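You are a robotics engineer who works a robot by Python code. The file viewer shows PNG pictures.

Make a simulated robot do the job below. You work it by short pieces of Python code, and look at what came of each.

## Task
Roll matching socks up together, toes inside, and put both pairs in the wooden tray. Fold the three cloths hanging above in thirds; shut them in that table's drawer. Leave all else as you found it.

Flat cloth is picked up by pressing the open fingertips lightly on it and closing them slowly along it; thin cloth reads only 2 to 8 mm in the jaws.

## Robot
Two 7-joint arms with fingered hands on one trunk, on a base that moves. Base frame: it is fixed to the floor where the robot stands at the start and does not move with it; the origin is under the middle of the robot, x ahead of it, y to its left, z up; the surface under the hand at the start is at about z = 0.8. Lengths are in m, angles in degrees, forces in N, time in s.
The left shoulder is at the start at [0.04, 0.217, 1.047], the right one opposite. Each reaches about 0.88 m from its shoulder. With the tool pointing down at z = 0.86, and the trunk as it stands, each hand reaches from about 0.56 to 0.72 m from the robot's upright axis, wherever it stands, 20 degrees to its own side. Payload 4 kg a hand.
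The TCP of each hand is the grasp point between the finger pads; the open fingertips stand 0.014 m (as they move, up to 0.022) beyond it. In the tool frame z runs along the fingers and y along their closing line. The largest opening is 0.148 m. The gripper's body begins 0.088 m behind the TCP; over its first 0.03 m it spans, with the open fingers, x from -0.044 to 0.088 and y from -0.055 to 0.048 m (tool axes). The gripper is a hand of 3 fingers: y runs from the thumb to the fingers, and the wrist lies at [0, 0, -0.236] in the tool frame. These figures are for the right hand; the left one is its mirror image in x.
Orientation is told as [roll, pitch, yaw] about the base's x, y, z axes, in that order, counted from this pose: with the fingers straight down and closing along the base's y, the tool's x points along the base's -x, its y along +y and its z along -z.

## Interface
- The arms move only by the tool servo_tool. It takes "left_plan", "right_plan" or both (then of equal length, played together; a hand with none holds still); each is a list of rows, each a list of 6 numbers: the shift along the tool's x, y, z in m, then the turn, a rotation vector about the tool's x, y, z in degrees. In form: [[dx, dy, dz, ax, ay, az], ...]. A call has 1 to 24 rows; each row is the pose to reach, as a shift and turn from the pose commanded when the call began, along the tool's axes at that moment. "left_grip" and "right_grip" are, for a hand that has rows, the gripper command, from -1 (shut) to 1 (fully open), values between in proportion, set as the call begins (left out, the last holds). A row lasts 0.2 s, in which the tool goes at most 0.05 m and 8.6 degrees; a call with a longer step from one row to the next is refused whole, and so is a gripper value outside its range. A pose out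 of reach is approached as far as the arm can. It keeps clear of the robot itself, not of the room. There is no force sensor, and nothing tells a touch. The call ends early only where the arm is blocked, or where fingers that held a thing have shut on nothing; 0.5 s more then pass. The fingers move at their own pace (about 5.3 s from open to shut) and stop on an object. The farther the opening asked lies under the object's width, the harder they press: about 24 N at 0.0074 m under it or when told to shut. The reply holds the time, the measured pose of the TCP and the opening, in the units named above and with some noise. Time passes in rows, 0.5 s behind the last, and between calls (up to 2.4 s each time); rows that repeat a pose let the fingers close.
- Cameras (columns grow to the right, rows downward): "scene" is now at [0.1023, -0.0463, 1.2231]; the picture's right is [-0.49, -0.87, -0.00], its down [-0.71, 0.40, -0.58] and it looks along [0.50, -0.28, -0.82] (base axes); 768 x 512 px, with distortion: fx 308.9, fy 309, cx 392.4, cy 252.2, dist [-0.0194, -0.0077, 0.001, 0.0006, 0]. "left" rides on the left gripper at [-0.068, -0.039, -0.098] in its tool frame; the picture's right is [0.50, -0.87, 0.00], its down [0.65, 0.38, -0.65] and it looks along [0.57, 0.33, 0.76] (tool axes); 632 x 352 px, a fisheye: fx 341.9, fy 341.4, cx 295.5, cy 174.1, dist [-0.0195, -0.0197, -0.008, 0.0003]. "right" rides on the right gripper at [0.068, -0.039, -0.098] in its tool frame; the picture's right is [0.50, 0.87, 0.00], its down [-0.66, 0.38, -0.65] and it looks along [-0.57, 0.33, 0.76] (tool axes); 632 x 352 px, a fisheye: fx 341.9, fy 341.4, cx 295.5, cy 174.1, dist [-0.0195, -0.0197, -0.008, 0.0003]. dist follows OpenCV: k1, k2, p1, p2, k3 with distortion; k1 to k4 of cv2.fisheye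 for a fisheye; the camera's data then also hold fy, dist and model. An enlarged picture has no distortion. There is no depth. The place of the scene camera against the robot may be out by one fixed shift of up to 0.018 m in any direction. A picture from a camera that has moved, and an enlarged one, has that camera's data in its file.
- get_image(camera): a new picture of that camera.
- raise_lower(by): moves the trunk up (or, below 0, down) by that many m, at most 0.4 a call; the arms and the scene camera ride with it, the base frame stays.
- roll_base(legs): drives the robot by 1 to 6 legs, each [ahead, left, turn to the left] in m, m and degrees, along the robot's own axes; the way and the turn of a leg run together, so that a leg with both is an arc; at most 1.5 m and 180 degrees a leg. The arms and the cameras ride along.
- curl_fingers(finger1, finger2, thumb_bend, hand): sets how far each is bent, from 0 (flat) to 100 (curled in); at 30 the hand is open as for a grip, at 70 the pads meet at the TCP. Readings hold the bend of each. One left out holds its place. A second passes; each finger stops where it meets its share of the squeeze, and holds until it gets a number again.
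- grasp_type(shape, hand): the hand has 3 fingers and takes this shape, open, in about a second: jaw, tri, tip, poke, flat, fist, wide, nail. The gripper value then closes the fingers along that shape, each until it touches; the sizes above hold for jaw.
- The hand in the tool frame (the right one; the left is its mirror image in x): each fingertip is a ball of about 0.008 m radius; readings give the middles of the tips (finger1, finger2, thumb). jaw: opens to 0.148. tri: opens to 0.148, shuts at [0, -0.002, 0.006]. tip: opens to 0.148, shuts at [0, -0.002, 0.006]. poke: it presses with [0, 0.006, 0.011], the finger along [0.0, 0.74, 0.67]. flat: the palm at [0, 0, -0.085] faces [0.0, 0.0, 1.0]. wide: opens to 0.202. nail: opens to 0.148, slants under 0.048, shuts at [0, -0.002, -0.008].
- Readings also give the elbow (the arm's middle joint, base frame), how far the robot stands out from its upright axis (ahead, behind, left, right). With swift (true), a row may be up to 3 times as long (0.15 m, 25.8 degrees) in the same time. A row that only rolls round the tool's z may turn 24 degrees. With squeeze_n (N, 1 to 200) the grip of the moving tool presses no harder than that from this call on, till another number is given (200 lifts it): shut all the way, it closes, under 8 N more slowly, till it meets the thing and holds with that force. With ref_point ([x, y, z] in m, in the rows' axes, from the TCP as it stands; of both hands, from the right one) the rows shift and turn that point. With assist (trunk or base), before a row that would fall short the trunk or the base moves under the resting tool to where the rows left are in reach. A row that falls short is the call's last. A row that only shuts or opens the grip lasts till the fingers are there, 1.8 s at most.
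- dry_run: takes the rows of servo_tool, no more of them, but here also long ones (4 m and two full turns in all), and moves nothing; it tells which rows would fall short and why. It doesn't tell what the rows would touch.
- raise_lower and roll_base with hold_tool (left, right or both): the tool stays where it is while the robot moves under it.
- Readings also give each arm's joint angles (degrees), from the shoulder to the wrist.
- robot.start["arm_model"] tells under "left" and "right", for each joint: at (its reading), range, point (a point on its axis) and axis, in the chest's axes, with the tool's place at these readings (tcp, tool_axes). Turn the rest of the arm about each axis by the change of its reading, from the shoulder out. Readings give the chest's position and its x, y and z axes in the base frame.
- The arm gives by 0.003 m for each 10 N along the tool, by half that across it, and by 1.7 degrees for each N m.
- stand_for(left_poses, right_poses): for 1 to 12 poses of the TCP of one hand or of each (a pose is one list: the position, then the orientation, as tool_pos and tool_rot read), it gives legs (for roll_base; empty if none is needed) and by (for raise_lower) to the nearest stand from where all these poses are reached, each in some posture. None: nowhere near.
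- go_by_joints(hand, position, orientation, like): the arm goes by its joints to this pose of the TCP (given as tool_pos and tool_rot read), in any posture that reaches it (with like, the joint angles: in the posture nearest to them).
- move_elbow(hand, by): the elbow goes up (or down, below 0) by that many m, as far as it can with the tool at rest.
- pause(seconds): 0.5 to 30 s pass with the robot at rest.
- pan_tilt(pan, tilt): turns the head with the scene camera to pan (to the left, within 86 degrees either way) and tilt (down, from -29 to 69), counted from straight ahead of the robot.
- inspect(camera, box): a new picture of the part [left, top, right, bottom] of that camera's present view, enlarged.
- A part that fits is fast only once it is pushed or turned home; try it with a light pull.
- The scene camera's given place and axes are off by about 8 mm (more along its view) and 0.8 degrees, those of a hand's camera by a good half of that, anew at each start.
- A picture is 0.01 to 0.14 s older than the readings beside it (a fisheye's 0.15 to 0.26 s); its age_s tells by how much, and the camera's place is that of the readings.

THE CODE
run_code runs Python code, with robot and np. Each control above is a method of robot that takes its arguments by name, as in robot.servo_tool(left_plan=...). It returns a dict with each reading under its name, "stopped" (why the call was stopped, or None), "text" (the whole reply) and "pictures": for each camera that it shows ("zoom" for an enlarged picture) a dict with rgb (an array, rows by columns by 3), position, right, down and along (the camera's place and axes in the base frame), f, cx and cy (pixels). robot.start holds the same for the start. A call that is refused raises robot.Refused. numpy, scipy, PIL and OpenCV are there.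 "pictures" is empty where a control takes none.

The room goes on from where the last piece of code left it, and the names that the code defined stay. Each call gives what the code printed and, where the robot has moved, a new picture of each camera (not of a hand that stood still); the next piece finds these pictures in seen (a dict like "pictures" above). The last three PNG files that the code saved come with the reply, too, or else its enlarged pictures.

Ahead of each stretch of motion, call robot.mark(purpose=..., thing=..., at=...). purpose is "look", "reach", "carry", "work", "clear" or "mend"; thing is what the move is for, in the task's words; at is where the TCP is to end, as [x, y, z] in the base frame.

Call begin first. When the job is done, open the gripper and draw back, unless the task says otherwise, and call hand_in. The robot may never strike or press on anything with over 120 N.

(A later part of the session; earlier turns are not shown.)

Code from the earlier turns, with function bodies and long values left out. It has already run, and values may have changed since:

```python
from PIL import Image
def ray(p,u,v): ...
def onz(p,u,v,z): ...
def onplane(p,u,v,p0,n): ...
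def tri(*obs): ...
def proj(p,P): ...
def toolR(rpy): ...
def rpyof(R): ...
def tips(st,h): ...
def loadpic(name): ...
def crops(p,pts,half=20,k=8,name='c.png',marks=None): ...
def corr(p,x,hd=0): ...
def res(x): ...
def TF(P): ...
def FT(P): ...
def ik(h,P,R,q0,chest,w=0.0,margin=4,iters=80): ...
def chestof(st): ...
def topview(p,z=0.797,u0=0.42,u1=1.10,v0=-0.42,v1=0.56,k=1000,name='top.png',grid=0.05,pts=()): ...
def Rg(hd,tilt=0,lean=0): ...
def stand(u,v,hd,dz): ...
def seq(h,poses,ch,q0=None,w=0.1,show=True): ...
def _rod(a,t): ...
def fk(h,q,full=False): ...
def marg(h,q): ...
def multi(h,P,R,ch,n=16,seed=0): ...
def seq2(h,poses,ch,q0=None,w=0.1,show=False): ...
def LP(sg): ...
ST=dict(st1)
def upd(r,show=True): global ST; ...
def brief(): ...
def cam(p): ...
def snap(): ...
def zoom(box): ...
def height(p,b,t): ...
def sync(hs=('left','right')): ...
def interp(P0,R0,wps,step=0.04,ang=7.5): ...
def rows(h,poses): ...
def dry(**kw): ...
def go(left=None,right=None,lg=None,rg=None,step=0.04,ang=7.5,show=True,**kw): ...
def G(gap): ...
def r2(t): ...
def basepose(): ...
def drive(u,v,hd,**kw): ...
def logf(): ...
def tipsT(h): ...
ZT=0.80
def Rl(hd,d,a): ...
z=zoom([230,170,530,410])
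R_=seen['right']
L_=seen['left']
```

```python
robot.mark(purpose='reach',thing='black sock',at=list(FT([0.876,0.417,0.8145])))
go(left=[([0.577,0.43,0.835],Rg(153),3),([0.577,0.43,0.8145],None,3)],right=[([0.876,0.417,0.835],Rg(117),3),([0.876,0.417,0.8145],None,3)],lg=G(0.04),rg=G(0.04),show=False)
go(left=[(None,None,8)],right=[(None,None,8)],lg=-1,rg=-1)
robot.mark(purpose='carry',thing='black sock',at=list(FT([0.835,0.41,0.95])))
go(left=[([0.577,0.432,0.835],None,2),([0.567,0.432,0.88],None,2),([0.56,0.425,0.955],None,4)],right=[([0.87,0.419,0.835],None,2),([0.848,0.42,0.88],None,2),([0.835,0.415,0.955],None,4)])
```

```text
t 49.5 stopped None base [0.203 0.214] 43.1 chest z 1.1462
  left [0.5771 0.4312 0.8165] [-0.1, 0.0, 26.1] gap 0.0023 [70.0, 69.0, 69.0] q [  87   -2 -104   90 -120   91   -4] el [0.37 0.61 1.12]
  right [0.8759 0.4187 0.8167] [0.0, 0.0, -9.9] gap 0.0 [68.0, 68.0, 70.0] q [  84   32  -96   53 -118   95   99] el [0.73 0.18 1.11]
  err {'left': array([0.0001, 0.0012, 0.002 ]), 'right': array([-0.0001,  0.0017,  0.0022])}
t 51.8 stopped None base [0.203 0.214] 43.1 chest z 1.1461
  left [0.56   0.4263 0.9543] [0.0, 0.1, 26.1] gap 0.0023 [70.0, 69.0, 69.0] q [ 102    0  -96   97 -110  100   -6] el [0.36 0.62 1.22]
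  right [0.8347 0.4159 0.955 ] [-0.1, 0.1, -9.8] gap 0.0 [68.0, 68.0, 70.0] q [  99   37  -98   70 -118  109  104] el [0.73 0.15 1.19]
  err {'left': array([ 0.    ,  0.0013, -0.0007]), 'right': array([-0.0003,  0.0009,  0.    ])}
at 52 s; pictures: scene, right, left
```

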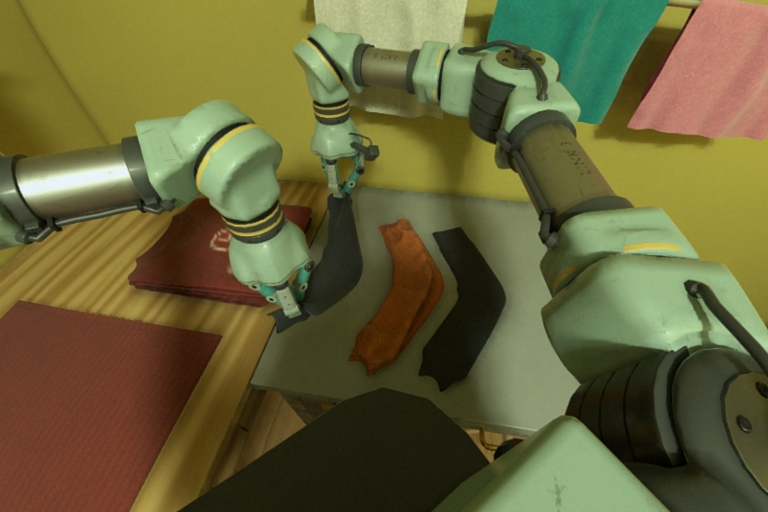

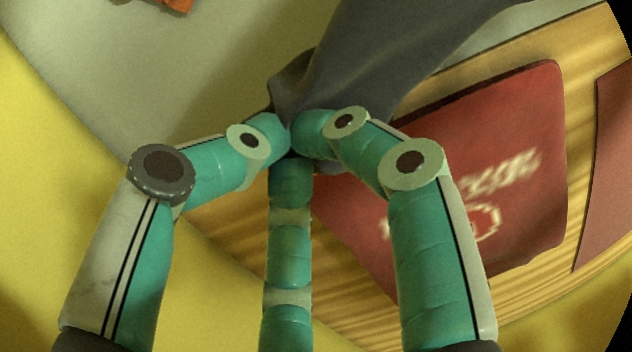

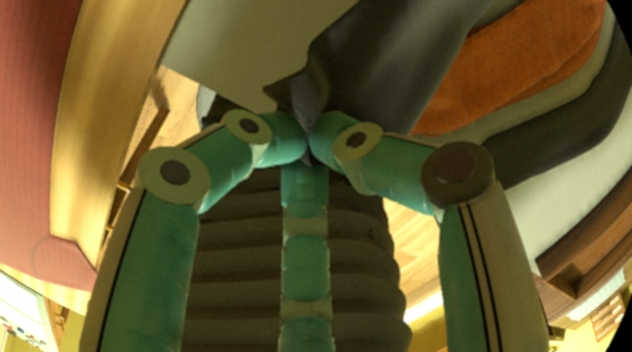

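```python
robot.mark(purpose='carry',thing='black sock',at=list(FT([0.873,0.167,0.822])))
drive(0.195,-0.005,37)
z=zoom([230,150,470,410]);topview(z,z=0.802,name='top1.png',u0=0.46,u1=1.0,v0=-0.1,v1=0.45,k=1400)
```

```text
t 54.4 stopped None base [ 0.195 -0.007] 37.4 chest z 1.1461
  left [0.5762 0.167  0.9547] [0.0, 0.2, 20.2] gap 0.0023 [70.0, 69.0, 69.0] q [ 102    1  -96   97 -110  100   -6] el [0.4  0.38 1.22]
  right [0.8482 0.1286 0.9549] [-0.2, 0.1, -15.7] gap 0.0 [68.0, 68.0, 70.0] q [  99   36  -98   70 -118  109  104] el [ 0.72 -0.13  1.19]
at 54 s; pictures: scene, right, left, top1.png
```

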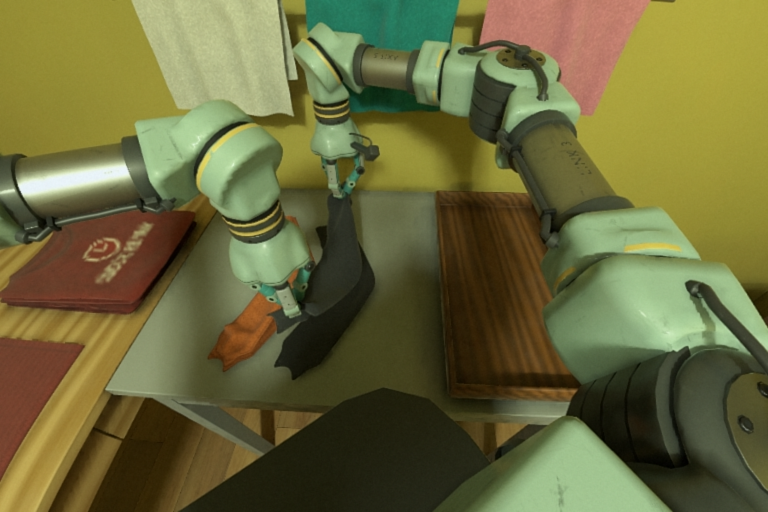

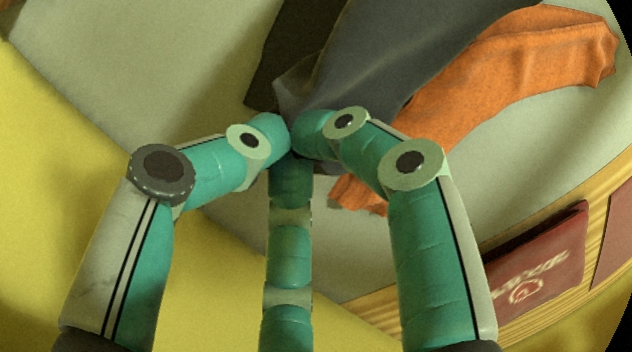

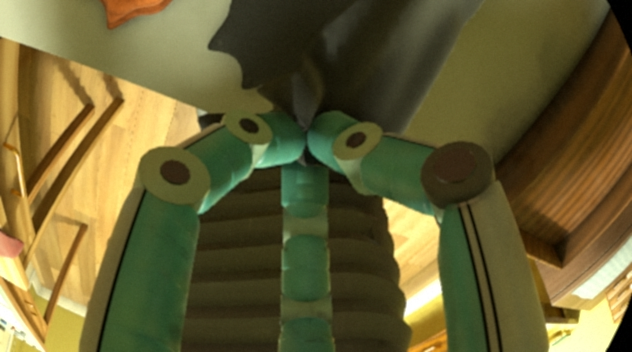

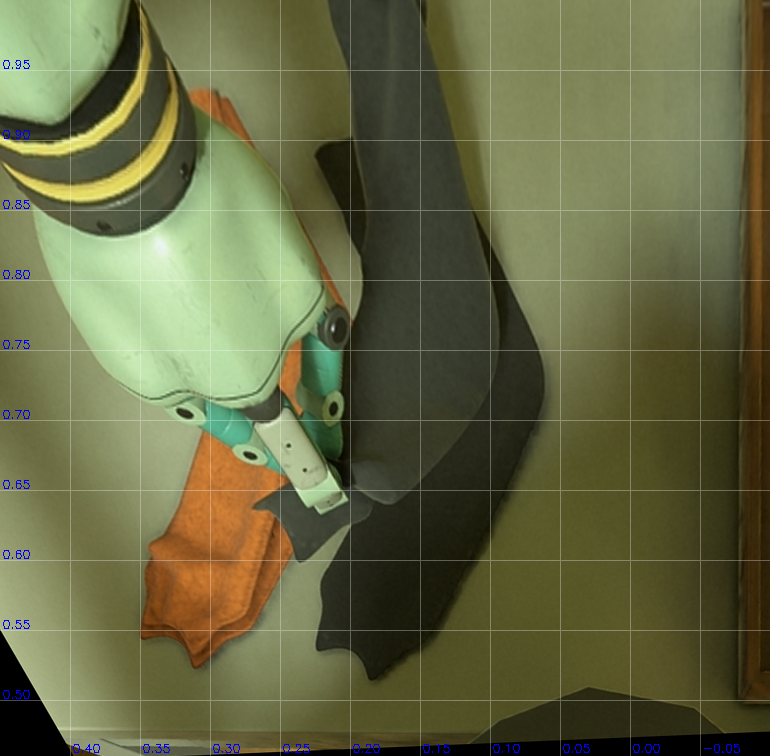

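```python
go(left=[([0.579,0.125,0.915],Rg(153),3),([0.579,0.118,0.885],None,2),([0.579,0.135,0.86],None,2),([0.579,0.16,0.838],None,2),([0.578,0.182,0.8215],None,2)],
   right=[([0.858,0.112,0.915],Rl(117,180,4),3),([0.863,0.108,0.885],Rl(117,180,4),2),([0.865,0.123,0.86],Rl(117,180,3),2),([0.866,0.147,0.838],Rl(117,180,2),2),([0.868,0.168,0.8215],Rg(117),2)])
z=zoom([230,170,470,410]);topview(z,z=0.804,name='top1.png',u0=0.46,u1=1.0,v0=-0.1,v1=0.45,k=1400)
```

```text
t 57.2 stopped None base [ 0.195 -0.007] 37.4 chest z 1.1462
  left [0.578  0.181  0.8218] [-0.2, -0.1, 25.8] gap 0.0023 [70.0, 69.0, 69.0] q [  89    1 -105   95 -120   90    4] el [0.4  0.39 1.13]
  right [0.868  0.1671 0.8222] [0.1, -0.4, -10.2] gap 0.0 [68.0, 68.0, 70.0] q [  84   27  -96   53 -118   95   98] el [ 0.71 -0.07  1.11]
  err {'left': array([-0.    , -0.001 ,  0.0003]), 'right': array([ 0.    , -0.0009,  0.0007])}
at 57 s; pictures: scene, right, left, top1.png
```

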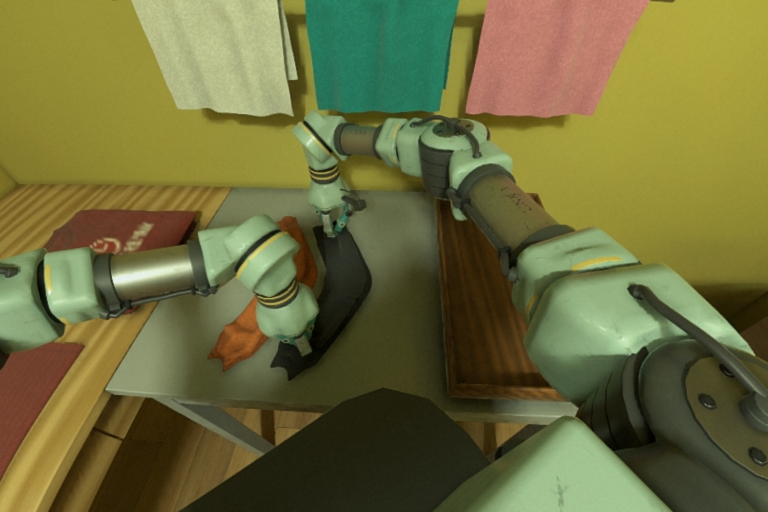

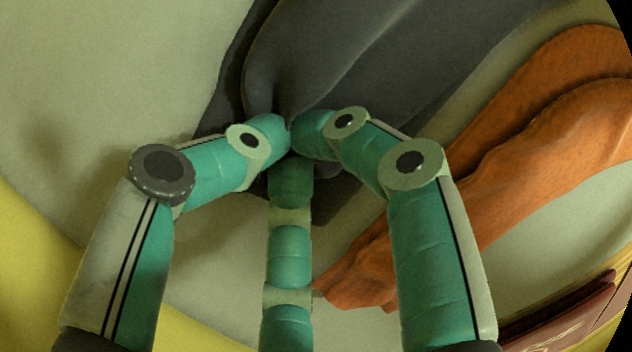

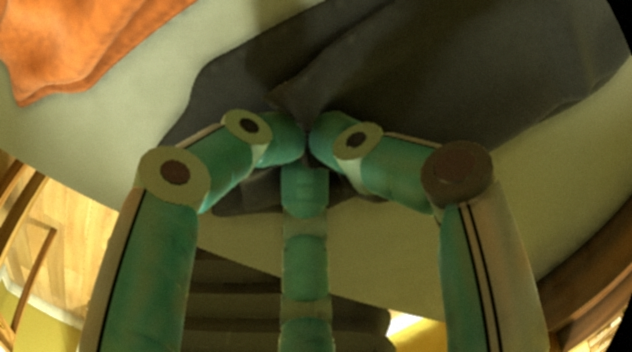

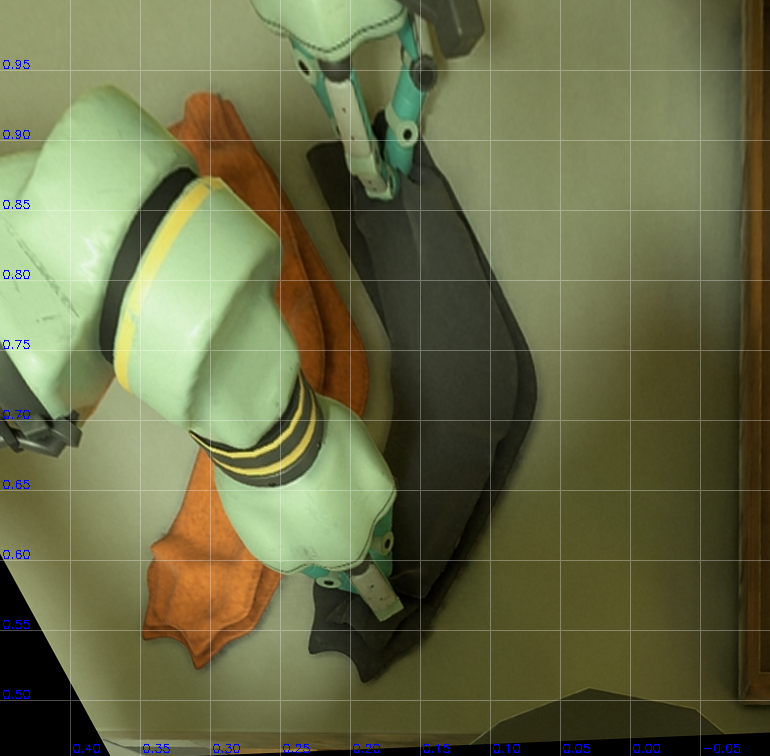

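```python
robot.mark(purpose='clear',thing='black sock',at=list(FT([0.85,0.168,0.87])))
go(left=[([0.578,0.182,0.819],None,1),(None,None,8)],right=[([0.868,0.168,0.819],None,1),(None,None,8)],lg=G(0.042),rg=G(0.042),show=False)
go(left=[([0.578,0.182,0.845],None,1),([0.57,0.19,0.88],None,1)],right=[([0.868,0.168,0.845],None,1),([0.85,0.168,0.875],None,1)])
def FP(dv=0,fw=55):
    return [('mid',[0.7,0.25+dv,0.9],Rg(140)),('t0',[0.55,0.325+dv,0.815],Rg(153,30)),('tm',[0.58,0.31+dv,0.85],Rg(153,-10)),('t1',[0.62,0.29+dv,0.83],Rg(153,-fw)),('tm',[0.62,0.29+dv,0.85],Rg(153,-10)),('h0',[0.68,0.26+dv,0.815],Rg(165,30)),('hm',[0.72,0.26+dv,0.85],Rg(180,-10)),('h1',[0.76,0.25+dv,0.83],Rg(190,-fw)),('hm',[0.72,0.26+dv,0.85],Rg(190,-10)),('c0',[0.72,0.26+dv,0.815],Rg(200,30)),('tray',[0.78,-0.18,0.9],Rg(160))]
for hd in (45,55,65,75):
  for v in (-0.05,0.03,0.1):
    for dz in (0.1,):
      print(hd,v,dz,seq2('right',FP(),stand(0.205,v,hd,dz),q0=ST['right_joint angles']))
```

```text
t 60.8 stopped None base [ 0.195 -0.007] 37.4 chest z 1.1461
  left [0.5695 0.1895 0.8806] [-0.2, -0.1, 25.8] gap 0.0439 [58.0, 59.0, 58.0] q [  95    3 -101   99 -115   94    3] el [0.39 0.4  1.17]
  right [0.8503 0.1672 0.8754] [0.3, -0.1, -10.1] gap 0.0435 [59.0, 59.0, 58.0] q [  90   30  -97   62 -118  101  101] el [ 0.72 -0.08  1.14]
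  err {'left': array([-0.0005, -0.0005,  0.0006]), 'right': array([ 0.0003, -0.0008,  0.0004])}
45 -0.05 0.1 [46, 10, 39, 51, 44, 25, 44, -88, -227, -424, -1306]
45 0.03 0.1 [46, 20, 42, 64, 44, 24, 43, -44, 42, 9, 30]
45 0.1 0.1 [33, 28, 28, 55, 31, 16, 43, -21, 43, 2, 35]
55 -0.05 0.1 [47, 22, 51, 66, 50, 24, 44, -54, -210, -331, -181]
55 0.03 0.1 [36, 29, 33, 56, 34, 19, 44, -20, -189, -363, -333]
55 0.1 0.1 [25, 26, 20, 46, 22, 11, 39, 11, 40, -17, 21]
65 -0.05 0.1 [42, 29, 41, 60, 42, 22, 46, -31, -197, -364, -355]
65 0.03 0.1 [28, 28, 25, 48, 26, 14, 42, -5, 43, -9, 12]
65 0.1 0.1 [18, 20, 12, 40, 15, 5, 32, 28, 33, -48, 6]
75 -0.05 0.1 [34, 30, 32, 52, 33, 17, 48, -13, 49, 2, 7]
75 0.03 0.1 [21, 24, 17, 42, 19, 7, 35, 27, 36, -39, -28]
75 0.1 0.1 [12, 12, 6, 36, 9, -4, 26, 35, 27, -76, -10]
at 61 s; pictures: scene, right, left
```

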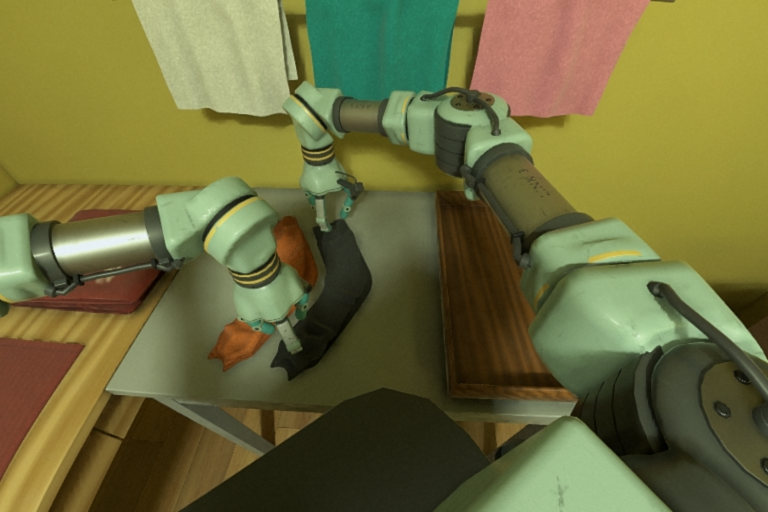

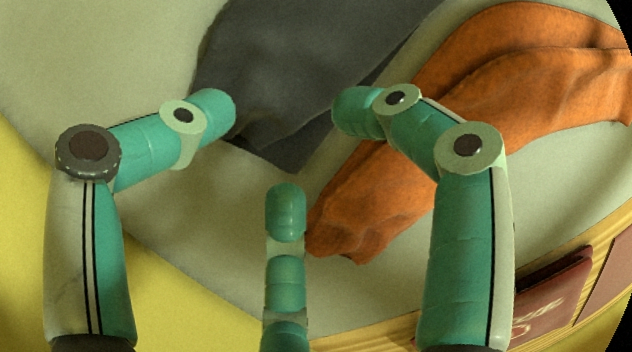

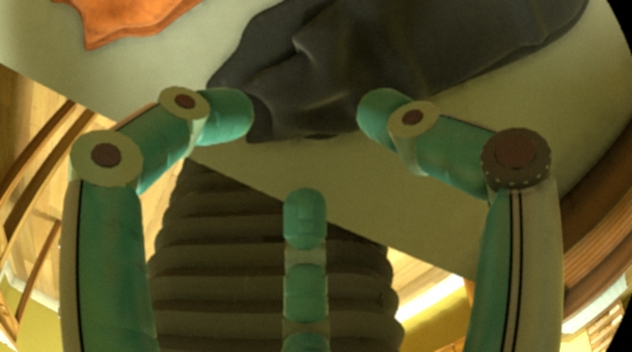

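```python
dry(left=[([0.45,0.33,0.97],Rg(160)),([0.27,0.46,1.0],Rg(170))],right=[([0.75,0.12,0.90],Rg(125)),([0.63,0.095,0.89],Rg(133))])
robot.mark(purpose='reach',thing='orange socks',at=list(FT([0.58,0.31,0.89])))
go(left=[([0.45,0.33,0.97],Rg(160),6),([0.27,0.46,1.0],Rg(170),6)],right=[([0.75,0.12,0.90],Rg(125),6),([0.63,0.095,0.89],Rg(133),6)],show=False)
drive(0.205,0.07,57)
upd(robot.pan_tilt(pan=-30,tilt=54),False)
```

```text
every row is in reach
left fingertips at the last pose, as now bent (base frame): [[0.5, 0.233, 0.994], [0.463, 0.199, 0.994], [0.511, 0.183, 0.994]]
right fingertips at the last pose, as now bent (base frame): [[0.533, -0.293, 0.885], [0.583, -0.286, 0.885], [0.563, -0.333, 0.884]]
t 66.3 stopped None base [0.207 0.065] 56.6 chest z 1.1465
  left [0.12   0.5307 1.0015] [0.2, -0.1, 62.1] gap 0.0439 [58.0, 59.0, 58.0] q [ 119   71 -105  131 -113  115  -26] el [-0.16  0.51  1.21]
  right [0.5808 0.3046 0.8906] [-0.1, -0.1, 25.1] gap 0.0435 [59.0, 59.0, 58.0] q [  90   44  -94  124 -126  105  131] el [0.76 0.09 1.14]
at 67 s; pictures: scene, right, left
```

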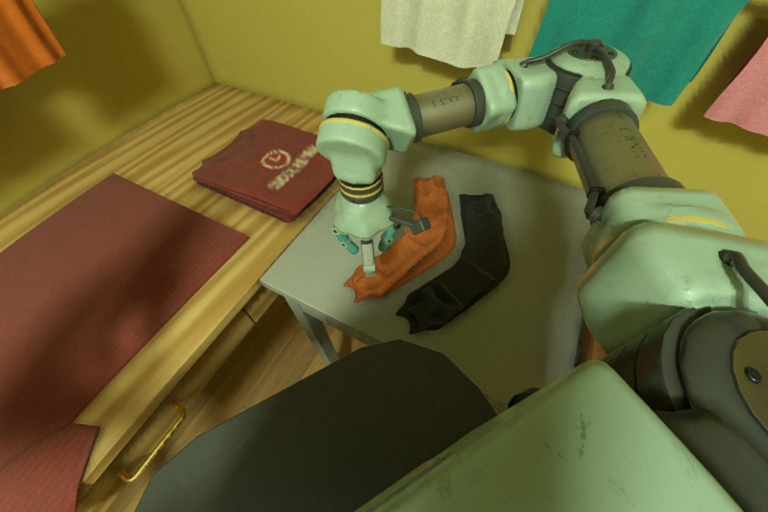

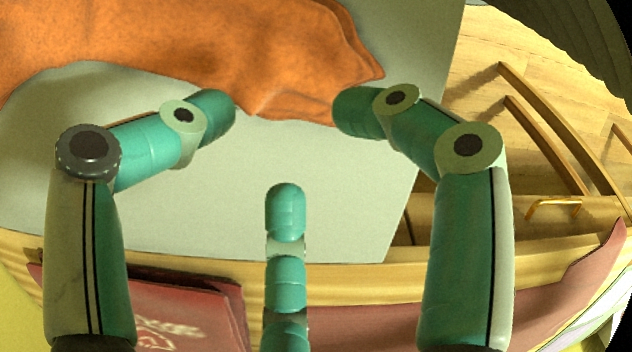

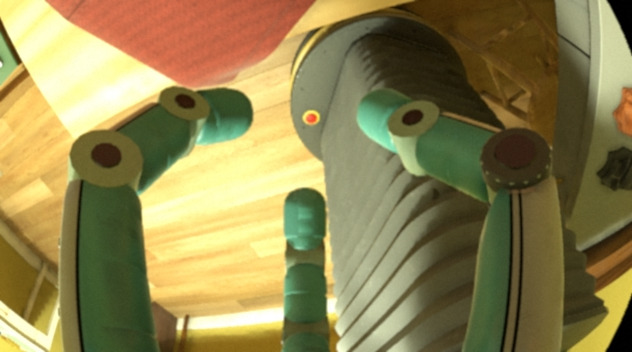

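```python
def look(box=[310,160,535,340],**kw):
    global z
    z=zoom(box);a=dict(z=0.804,name='top1.png',u0=0.47,u1=0.97,v0=0.02,v1=0.48,k=1600);a.update(kw);topview(z,**a);Image.fromarray(z['rgb']).save('z.png')
look()
topview(seen['right'],z=0.804,name='top2.png',u0=0.47,u1=0.77,v0=0.18,v1=0.42,k=2400,grid=0.02)
```

```text
at 67 s; pictures: top1.png, z.png, top2.png
```

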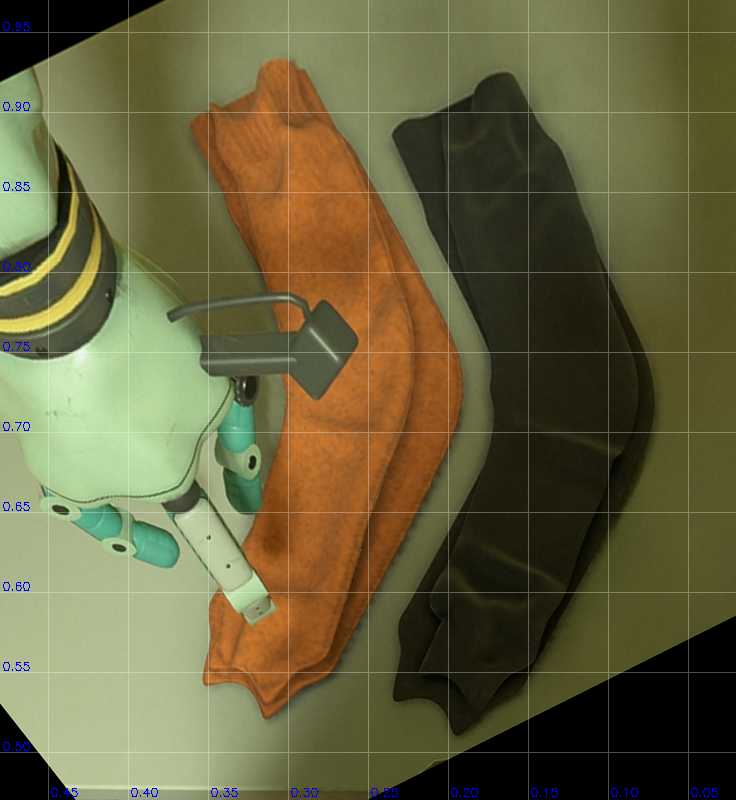

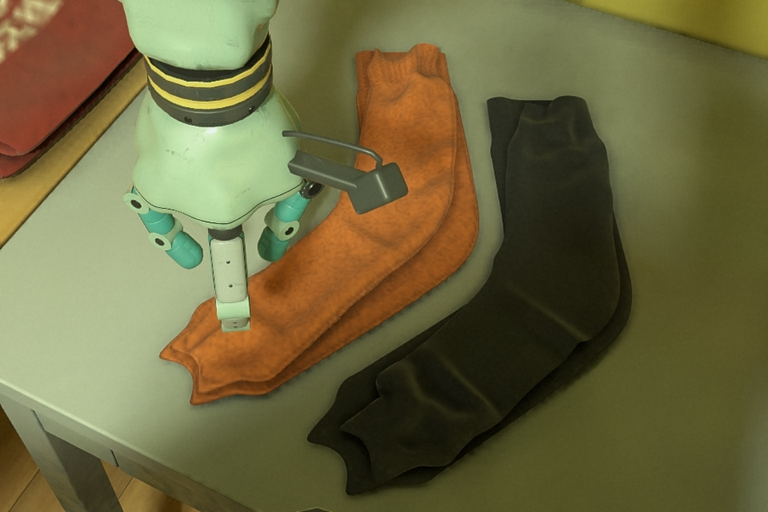

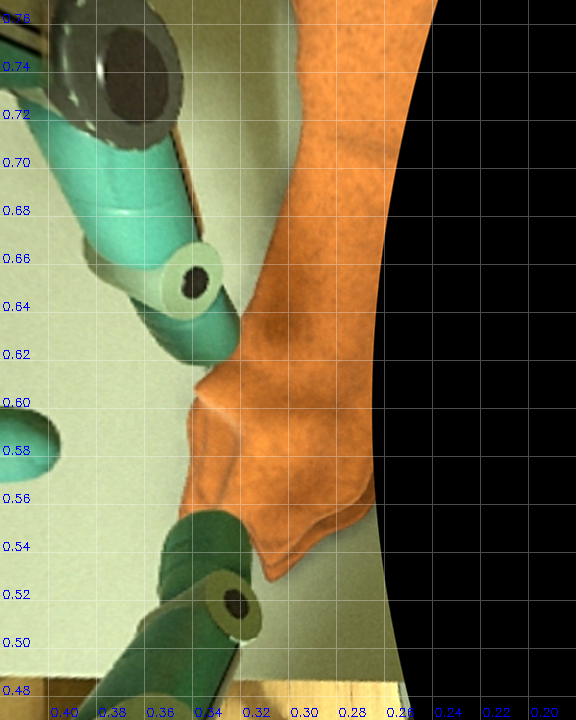

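```python
HC=dict(seen['right']);HC['position']=np.array([0.068,-0.039,-0.098])
Rt=toolR(ST['right_tool_rot'])
for k in('right','down','along'): HC[k]=Rt.T@np.array(seen['right'][k])
print(Rt.T@(np.array(seen['right']['position'])-ST['right_tool_pos']))
for nm,pts in dict(shut=[(160,160),(247,140)],g44=[(86,146),(179,113)],open=[(50,147),(72,71)]).items():
    print(nm,[np.round(onplane(HC,u,v,[0.0105,0,0],np.array([1.,0,0])),4) for u,v in pts])
n=np.array([0.5,-0.866,0])
for nm,pts in dict(shut=[(413,161),(347,120)],g44=[(467,146),(398,98)],open=[(517,142),(495,68)]).items():
    P=[onplane(HC,u,v,n*0.0105,n) for u,v in pts];print(nm,[(round(p@[0.866,0.5,0],4),round(p[2],4)) for p in P])
print(proj(HC,ST['right_fingertips']))
```

```text
[ 0.0682 -0.0398 -0.098 ]
shut [array([ 0.0105, -0.0432, -0.0375]), array([ 0.0105, -0.0225, -0.0151])]
g44 [array([ 0.0105, -0.0611, -0.0432]), array([ 0.0105, -0.0443, -0.0166])]
open [array([ 0.0105, -0.0687, -0.0483]), array([ 0.0105, -0.0805, -0.0186])]
shut [(np.float64(0.0393), np.float64(-0.0355)), (np.float64(0.0252), np.float64(-0.0058))]
g44 [(np.float64(0.0531), np.float64(-0.0382)), (np.float64(0.0429), np.float64(-0.0063))]
open [(np.float64(0.0645), np.float64(-0.0438)), (np.float64(0.0752), np.float64(-0.0125))]
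[[363.3565 120.8047]
 [295.2291 205.3978]
 [225.6233 122.4012]]
at 67 s; pictures: none, as the robot has not moved
```

```python
def clear(R,gap=0.0):
    """lowest point of the hand below the TCP for rotation R"""
    f=min(gap/0.044,1.6);pip=(0.041+0.016*f,-0.036-0.004*f);dip=(0.024+0.02*f,-0.010-0.001*f);tip=(0.008+gap/2,0.006)
    lo=[]
    for d in([0,-1],[0.866,0.5],[-0.866,0.5]):
        lo.append(min((R@np.array([d[0]*r_,d[1]*r_,z_]))[2]-rad for (r_,z_),rad in((pip,0.013),(dip,0.012),(tip,0.008))))
    return -np.array(lo)
def tiltrange(P,hd,ch,h='right',q0=None):
    out=[]
    for sg in(1,-1):
        q=np.array(q0 if q0 is not None else ST[h+'_joint angles']);last=None
        for t in range(0,95,5):
            q,e,a,el=ik(h,FT(P),Rg(hd,sg*t),q,ch,w=0.15,iters=40,margin=3)
            if e>0.002 or a>1 or el[2]<0.9: break
            last=sg*t
        out.append(last)
    return out
for (u,v,hd) in[(0.207,0.065,57),(0.207,0.0,45),(0.15,0.0,45),(0.207,-0.05,57)]:
  for dz in(0.1,0.25):
    ch=stand(u,v,hd,dz)
    print(u,v,hd,dz,[tiltrange(P,h_,ch) for P,h_ in[([0.55,0.325,0.82],155),([0.62,0.29,0.83],155),([0.69,0.26,0.83],165),([0.74,0.25,0.83],190),([0.65,0.3,0.83],200)]])
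```

```text
0.207 0.065 57 0.1 [[70, -90], [70, -90], [60, -85], [30, -55], [30, -65]]
0.207 0.065 57 0.25 [[70, -90], [70, -80], [55, -60], [20, -40], [20, -50]]
0.207 0.0 45 0.1 [[50, -90], [65, -90], [65, -65], [50, -35], [50, -40]]
0.207 0.0 45 0.25 [[40, -70], [60, -60], [65, -40], [40, -20], [40, -25]]
0.15 0.0 45 0.1 [[55, -85], [70, -75], [70, -45], [50, -20], [50, -30]]
0.15 0.0 45 0.25 [[50, -55], [65, -45], [65, -25], [40, -10], [40, -15]]
0.207 -0.05 57 0.1 [[60, -90], [70, -90], [65, -70], [50, -35], [50, -40]]
0.207 -0.05 57 0.25 [[50, -70], [65, -65], [70, -45], [40, -25], [40, -25]]
at 67 s; pictures: none, as the robot has not moved
```

```python
for t in(0,-30,-45,-60,-75,-90): print(t,clear(Rg(155,t)),clear(Rg(155,t),0.02))
for t in(30,45,60): print(t,clear(Rg(155,t)),clear(Rg(155,t),0.044))
def SP(O,hd,s_,z_,tilt,n=1,lat=0):
    d=np.array([np.cos(np.radians(hd)),np.sin(np.radians(hd))]);l=np.array([-d[1],d[0]])
    p=np.array(O)+d*s_+l*lat
    return ([p[0],p[1],z_],Rg(hd+180,tilt),n)
O=(0.543,0.324);H=-25
robot.mark(purpose='reach',thing='orange socks',at=list(FT(SP(O,H,0.018,0.816,0)[0])))
go(right=[SP(O,H,0.018,0.835,0,3),SP(O,H,0.018,0.816,0,3)],rg=G(0.032))
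```

```text
0 [0.014 0.014 0.014] [0.014 0.014 0.014]
-30 [0.0172 0.0112 0.0112] [0.0222 0.0087 0.0087]
-45 [0.0219 0.0094 0.0094] [0.028  0.0059 0.0059]
-60 [0.0305 0.0075 0.0075] [0.0359 0.0032 0.0032]
-75 [0.0433 0.0057 0.0057] [0.0498 0.0009 0.0009]
-90 [0.054 0.004 0.004] [ 0.0613 -0.001  -0.001 ]
30 [0.0092 0.0152 0.0152] [-0.0018  0.0207  0.0207]
45 [0.0066 0.0151 0.0151] [-0.009   0.0228  0.0228]
60 [0.0041 0.0174 0.0174] [-0.015   0.0256  0.0256]
t 68.9 stopped None base [0.207 0.066] 56.6 chest z 1.1465
  left [0.1194 0.533  1.0007] [0.1, 0.0, 62.1] gap 0.0439 [58.0, 59.0, 58.0] q [ 119   71 -105  131 -113  115  -26] el [-0.16  0.51  1.21]
  right [0.559  0.3187 0.8177] [0.0, 0.0, 27.9] gap 0.0315 [62.0, 62.0, 61.0] q [  81   39  -97  121 -133   99  134] el [0.75 0.11 1.1 ]
  err {'right': array([-0.0003,  0.0023,  0.0017])}
at 69 s; pictures: scene, right
```

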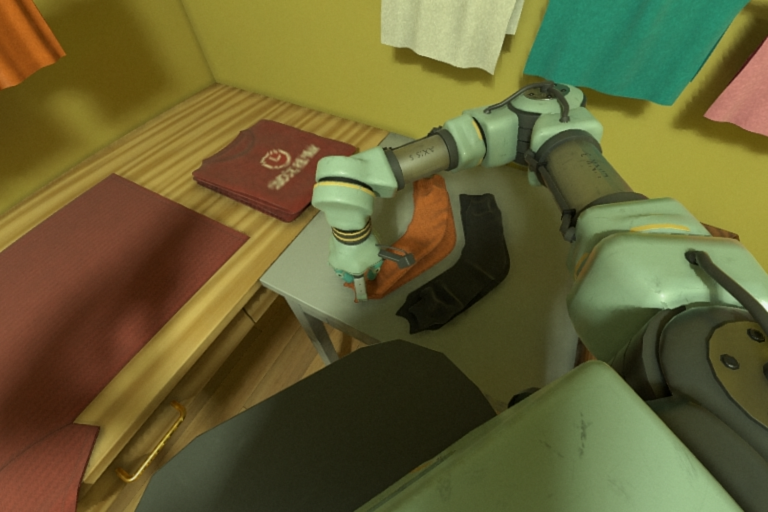

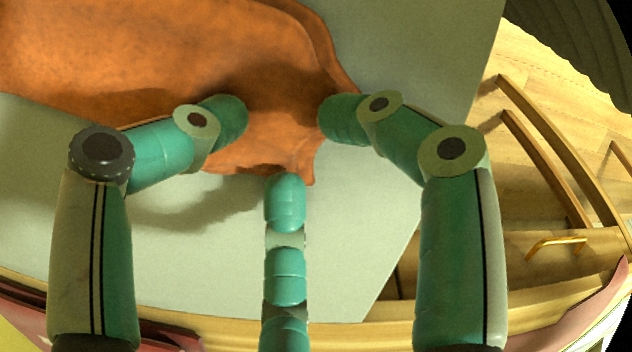

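```python
go(right=[SP(O,H,0.018,0.816,0,6)],rg=-1,show=False);print(ST['right_finger_gap'],ST['right_bend'],ST['right_tool_pos'])
P=[SP(O,H,0.020,0.832,-8,2),SP(O,H,0.032,0.848,-30,3),SP(O,H,0.052,0.853,-55,4)]
dry(right=P+[SP(O,H,0.075,0.853,-75)])
robot.mark(purpose='work',thing='orange socks',at=list(FT(P[-1][0])))
go(right=P)
def side(box=[300,200,480,320]):
    global z
    z=zoom(box);Image.fromarray(z['rgb']).save('z.png')
    zr=robot.inspect(camera='right',box=[140,0,460,260])['pictures']['zoom'];Image.fromarray(zr['rgb']).save('zr.png')
side()
```

```text
0.0013 [69.0, 69.0, 69.0] [0.6387, -0.0817, 0.8182]
every row is in reach
right fingertips at the last pose, as now bent (base frame): [[0.654, -0.13, 0.855], [0.669, -0.122, 0.857], [0.663, -0.13, 0.842]]
t 74.1 stopped None base [0.207 0.066] 56.6 chest z 1.1465
  left [0.1202 0.5327 1.0008] [0.2, 0.0, 62.1] gap 0.0439 [58.0, 59.0, 58.0] q [ 119   71 -105  131 -113  115  -26] el [-0.16  0.51  1.21]
  right [0.5907 0.304  0.8523] [55.0, 0.0, 28.1] gap 0.0009 [69.0, 69.0, 70.0] q [ 54  62 -70 102 -74  72  80] el [ 0.76 -0.05  1.04]
  err {'right': array([ 0.0006,  0.002 , -0.0007])}
at 74 s; pictures: scene, right, z.png, zr.png
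```

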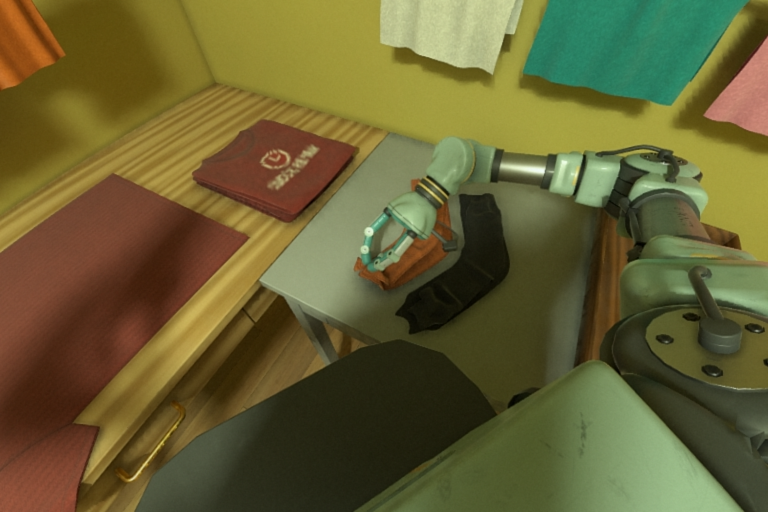

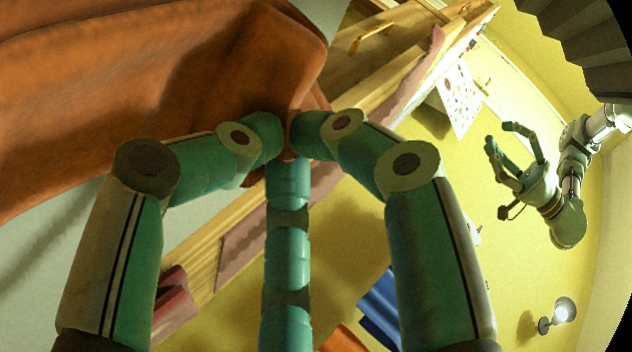

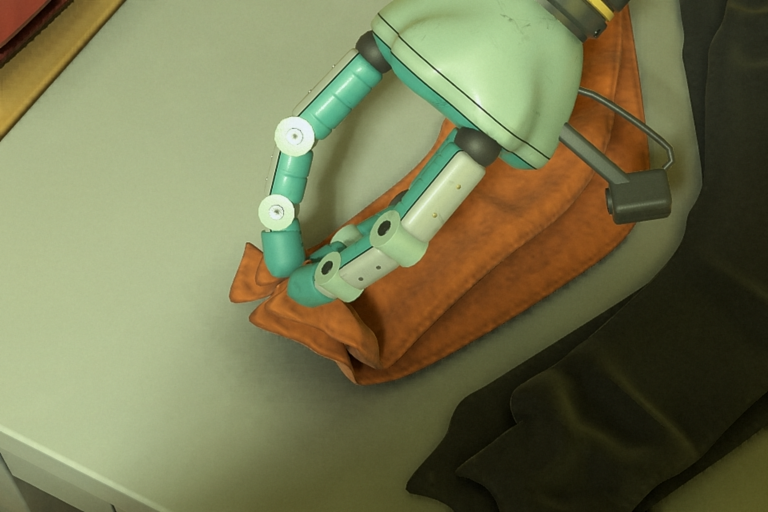

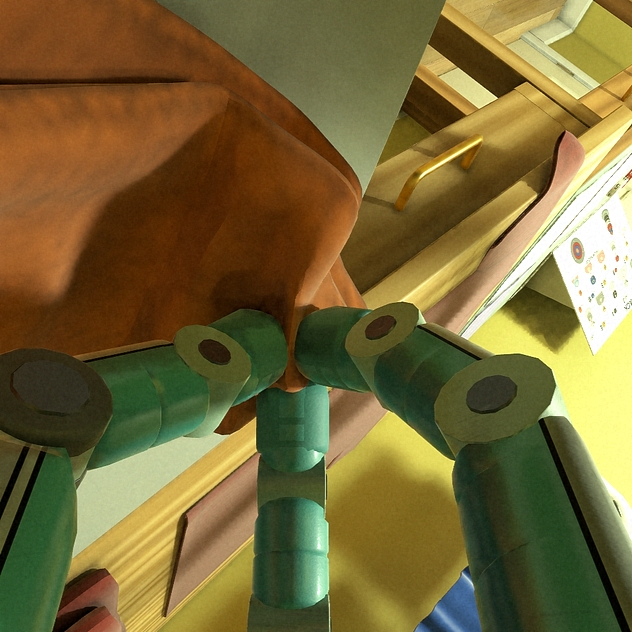

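```python
P=[SP(O,H,0.075,0.848,-62,2),SP(O,H,0.092,0.841,-62,2),SP(O,H,0.102,0.836,-58,2)]
go(right=P);side()
```

```text
t 75.8 stopped None base [0.207 0.066] 56.6 chest z 1.1465
  left [0.1202 0.5327 1.0008] [0.2, 0.0, 62.1] gap 0.0439 [58.0, 59.0, 58.0] q [ 119   71 -105  131 -113  115  -26] el [-0.16  0.51  1.21]
  right [0.6353 0.2822 0.8358] [58.1, 0.2, 28.1] gap 0.0009 [69.0, 69.0, 70.0] q [ 51  64 -69  91 -69  80  64] el [ 0.76 -0.07  1.04]
  err {'right': array([-0.0001,  0.0013, -0.0002])}
at 76 s; pictures: scene, right, z.png, zr.png
```

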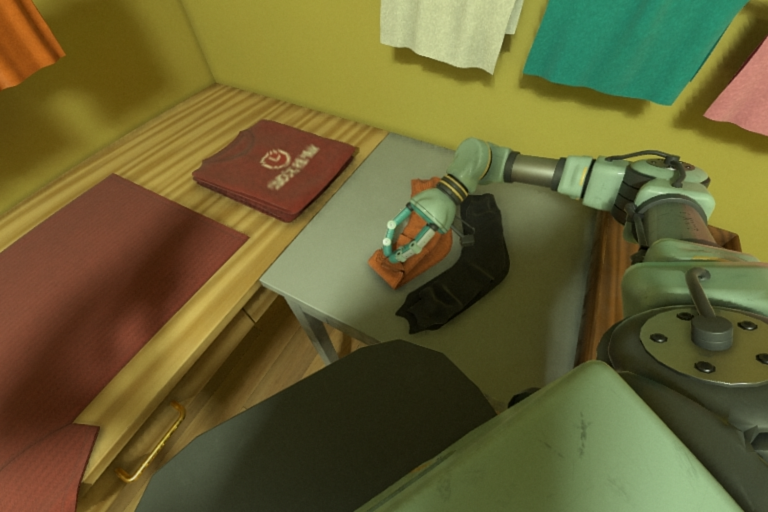

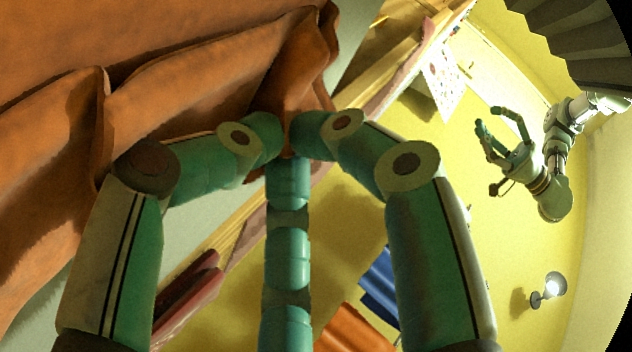

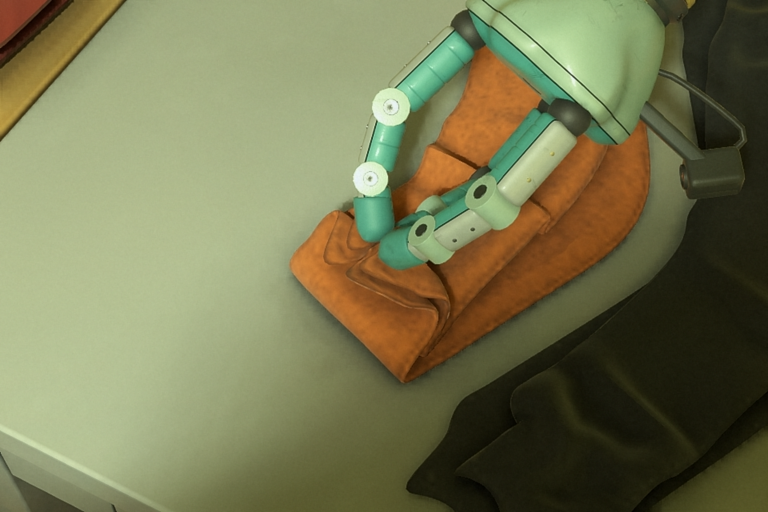

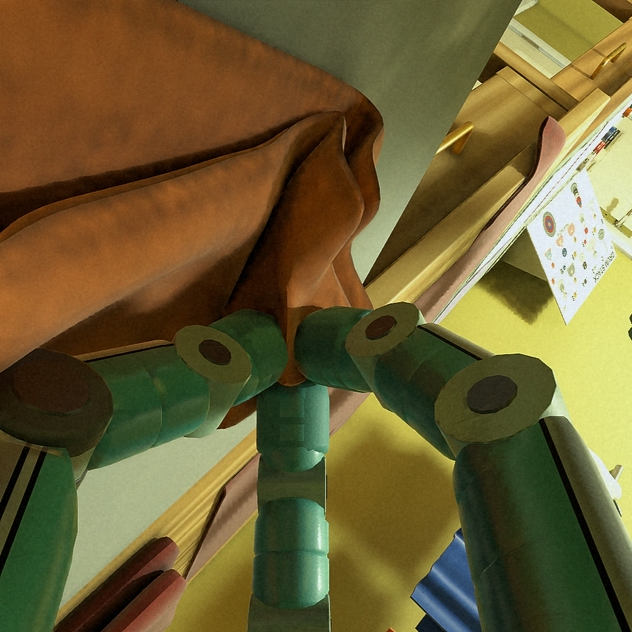

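```python
go(right=[SP(O,H,0.102,0.842,-50,2),SP(O,H,0.104,0.844,-42,2),SP(O,H,0.108,0.862,-25,3),SP(O,H,0.09,0.885,0,4)],rg=G(0.03))
side();topview(z,z=0.81,name='top1.png',u0=0.5,u1=0.8,v0=0.15,v1=0.42,k=2400,grid=0.02)
```

```text
t 78.7 stopped None base [0.207 0.066] 56.6 chest z 1.1461
  left [0.1198 0.5329 1.0007] [0.2, 0.0, 62.1] gap 0.0439 [58.0, 59.0, 58.0] q [ 119   71 -105  131 -113  115  -26] el [-0.16  0.51  1.21]
  right [0.6247 0.2877 0.8852] [0.0, 0.0, 27.9] gap 0.0314 [62.0, 62.0, 61.0] q [  86   51  -90  122 -128  108  118] el [0.77 0.05 1.13]
  err {'right': array([0.0001, 0.0017, 0.0002])}
at 79 s; pictures: scene, right, z.png, zr.png, top1.png
```

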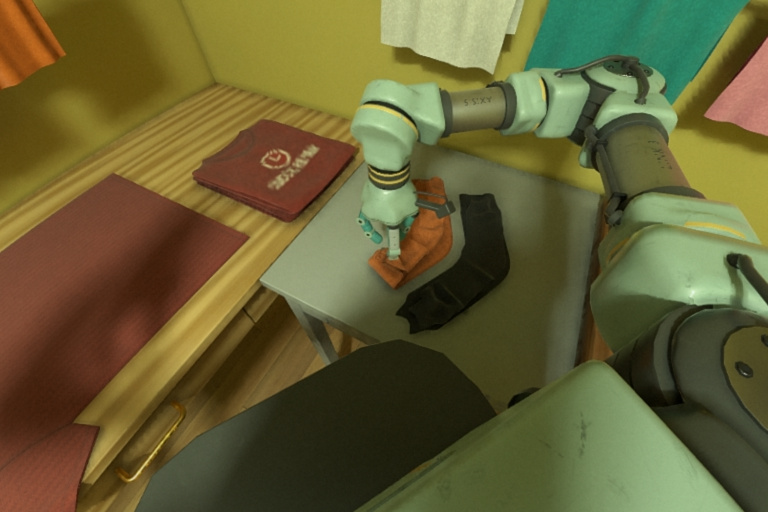

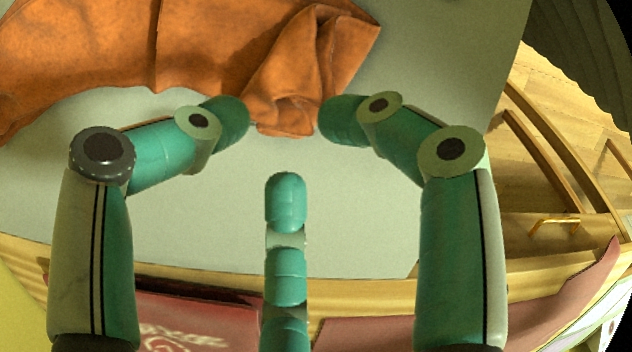

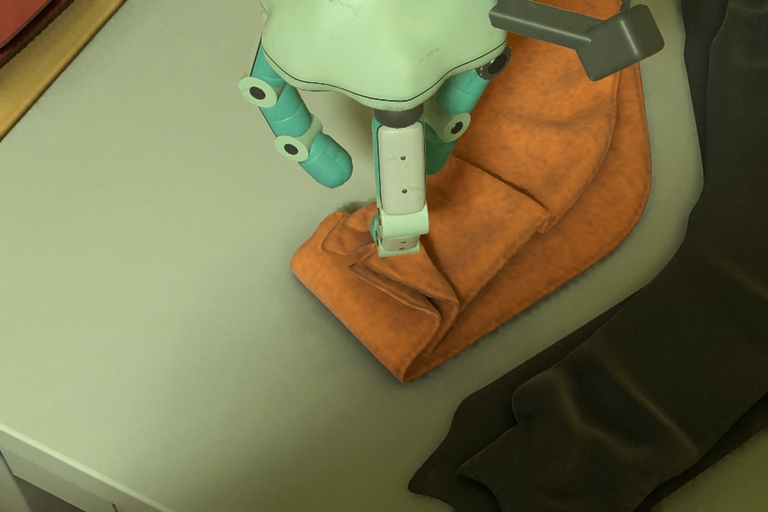

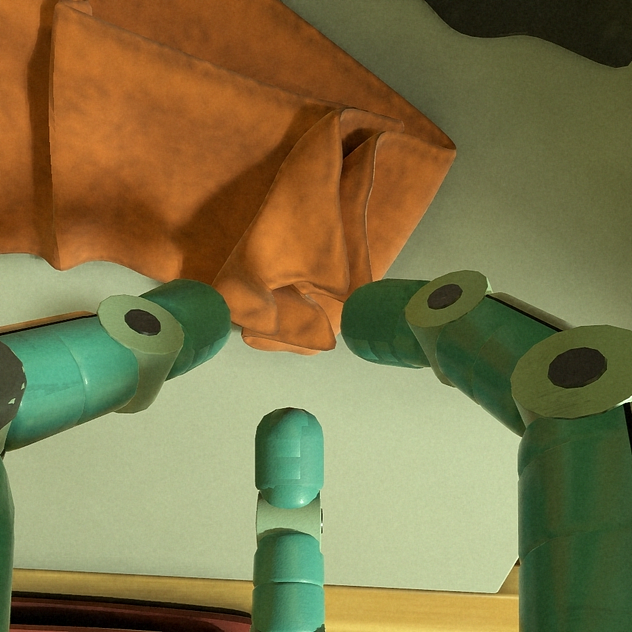

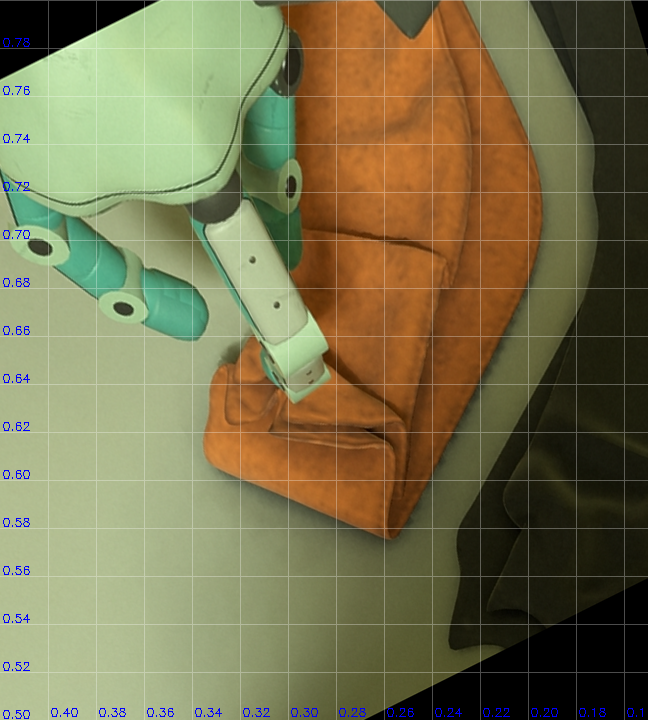

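```python
def FPt(O,hd,s_,h_,tilt,n=1,lat=0,r_=None):
    """pose that puts the midpoint of the two fingertip centres at (s_, height h_ over the table)"""
    r_=r_ if r_ is not None else RF
    p,R,n=SP(O,hd,s_,ZT+h_,tilt,n,lat)
    return (list(np.array(p)-TF(R@np.array([0,r_/2,0.006]))),R,n)
RF=0.03
O=(0.592,0.295);H=-22
P=[FPt(O,H,0.0,0.055,25,4),FPt(O,H,-0.02,0.03,45,3),FPt(O,H,-0.018,0.0095,45,2)]
dry(right=P)
robot.mark(purpose='work',thing='orange socks',at=list(FT(FPt(O,H,0.075,0.033,45)[0])))
go(right=P+[FPt(O,H,0.0,0.0095,45,2),FPt(O,H,0.010,0.017,45,1),FPt(O,H,0.022,0.026,45,2)],rg=G(0.044))
side()
```

```text
every row is in reach
right fingertips at the last pose, as now bent (base frame): [[0.626, -0.116, 0.811], [0.66, -0.095, 0.811], [0.656, -0.127, 0.836]]
t 82.4 stopped None base [0.207 0.066] 56.6 chest z 1.1467
  left [0.1193 0.5333 1.0004] [0.1, 0.0, 62.1] gap 0.0439 [58.0, 59.0, 58.0] q [ 119   71 -105  131 -113  115  -26] el [-0.16  0.51  1.21]
  right [0.6175 0.2867 0.8403] [-44.8, 0.1, 31.1] gap 0.0446 [58.0, 58.0, 58.0] q [  95   16 -125  117 -147  129  135] el [0.67 0.24 1.16]
  err {'right': array([-0.0008,  0.0024, -0.0005])}
at 82 s; pictures: scene, right, z.png, zr.png
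```

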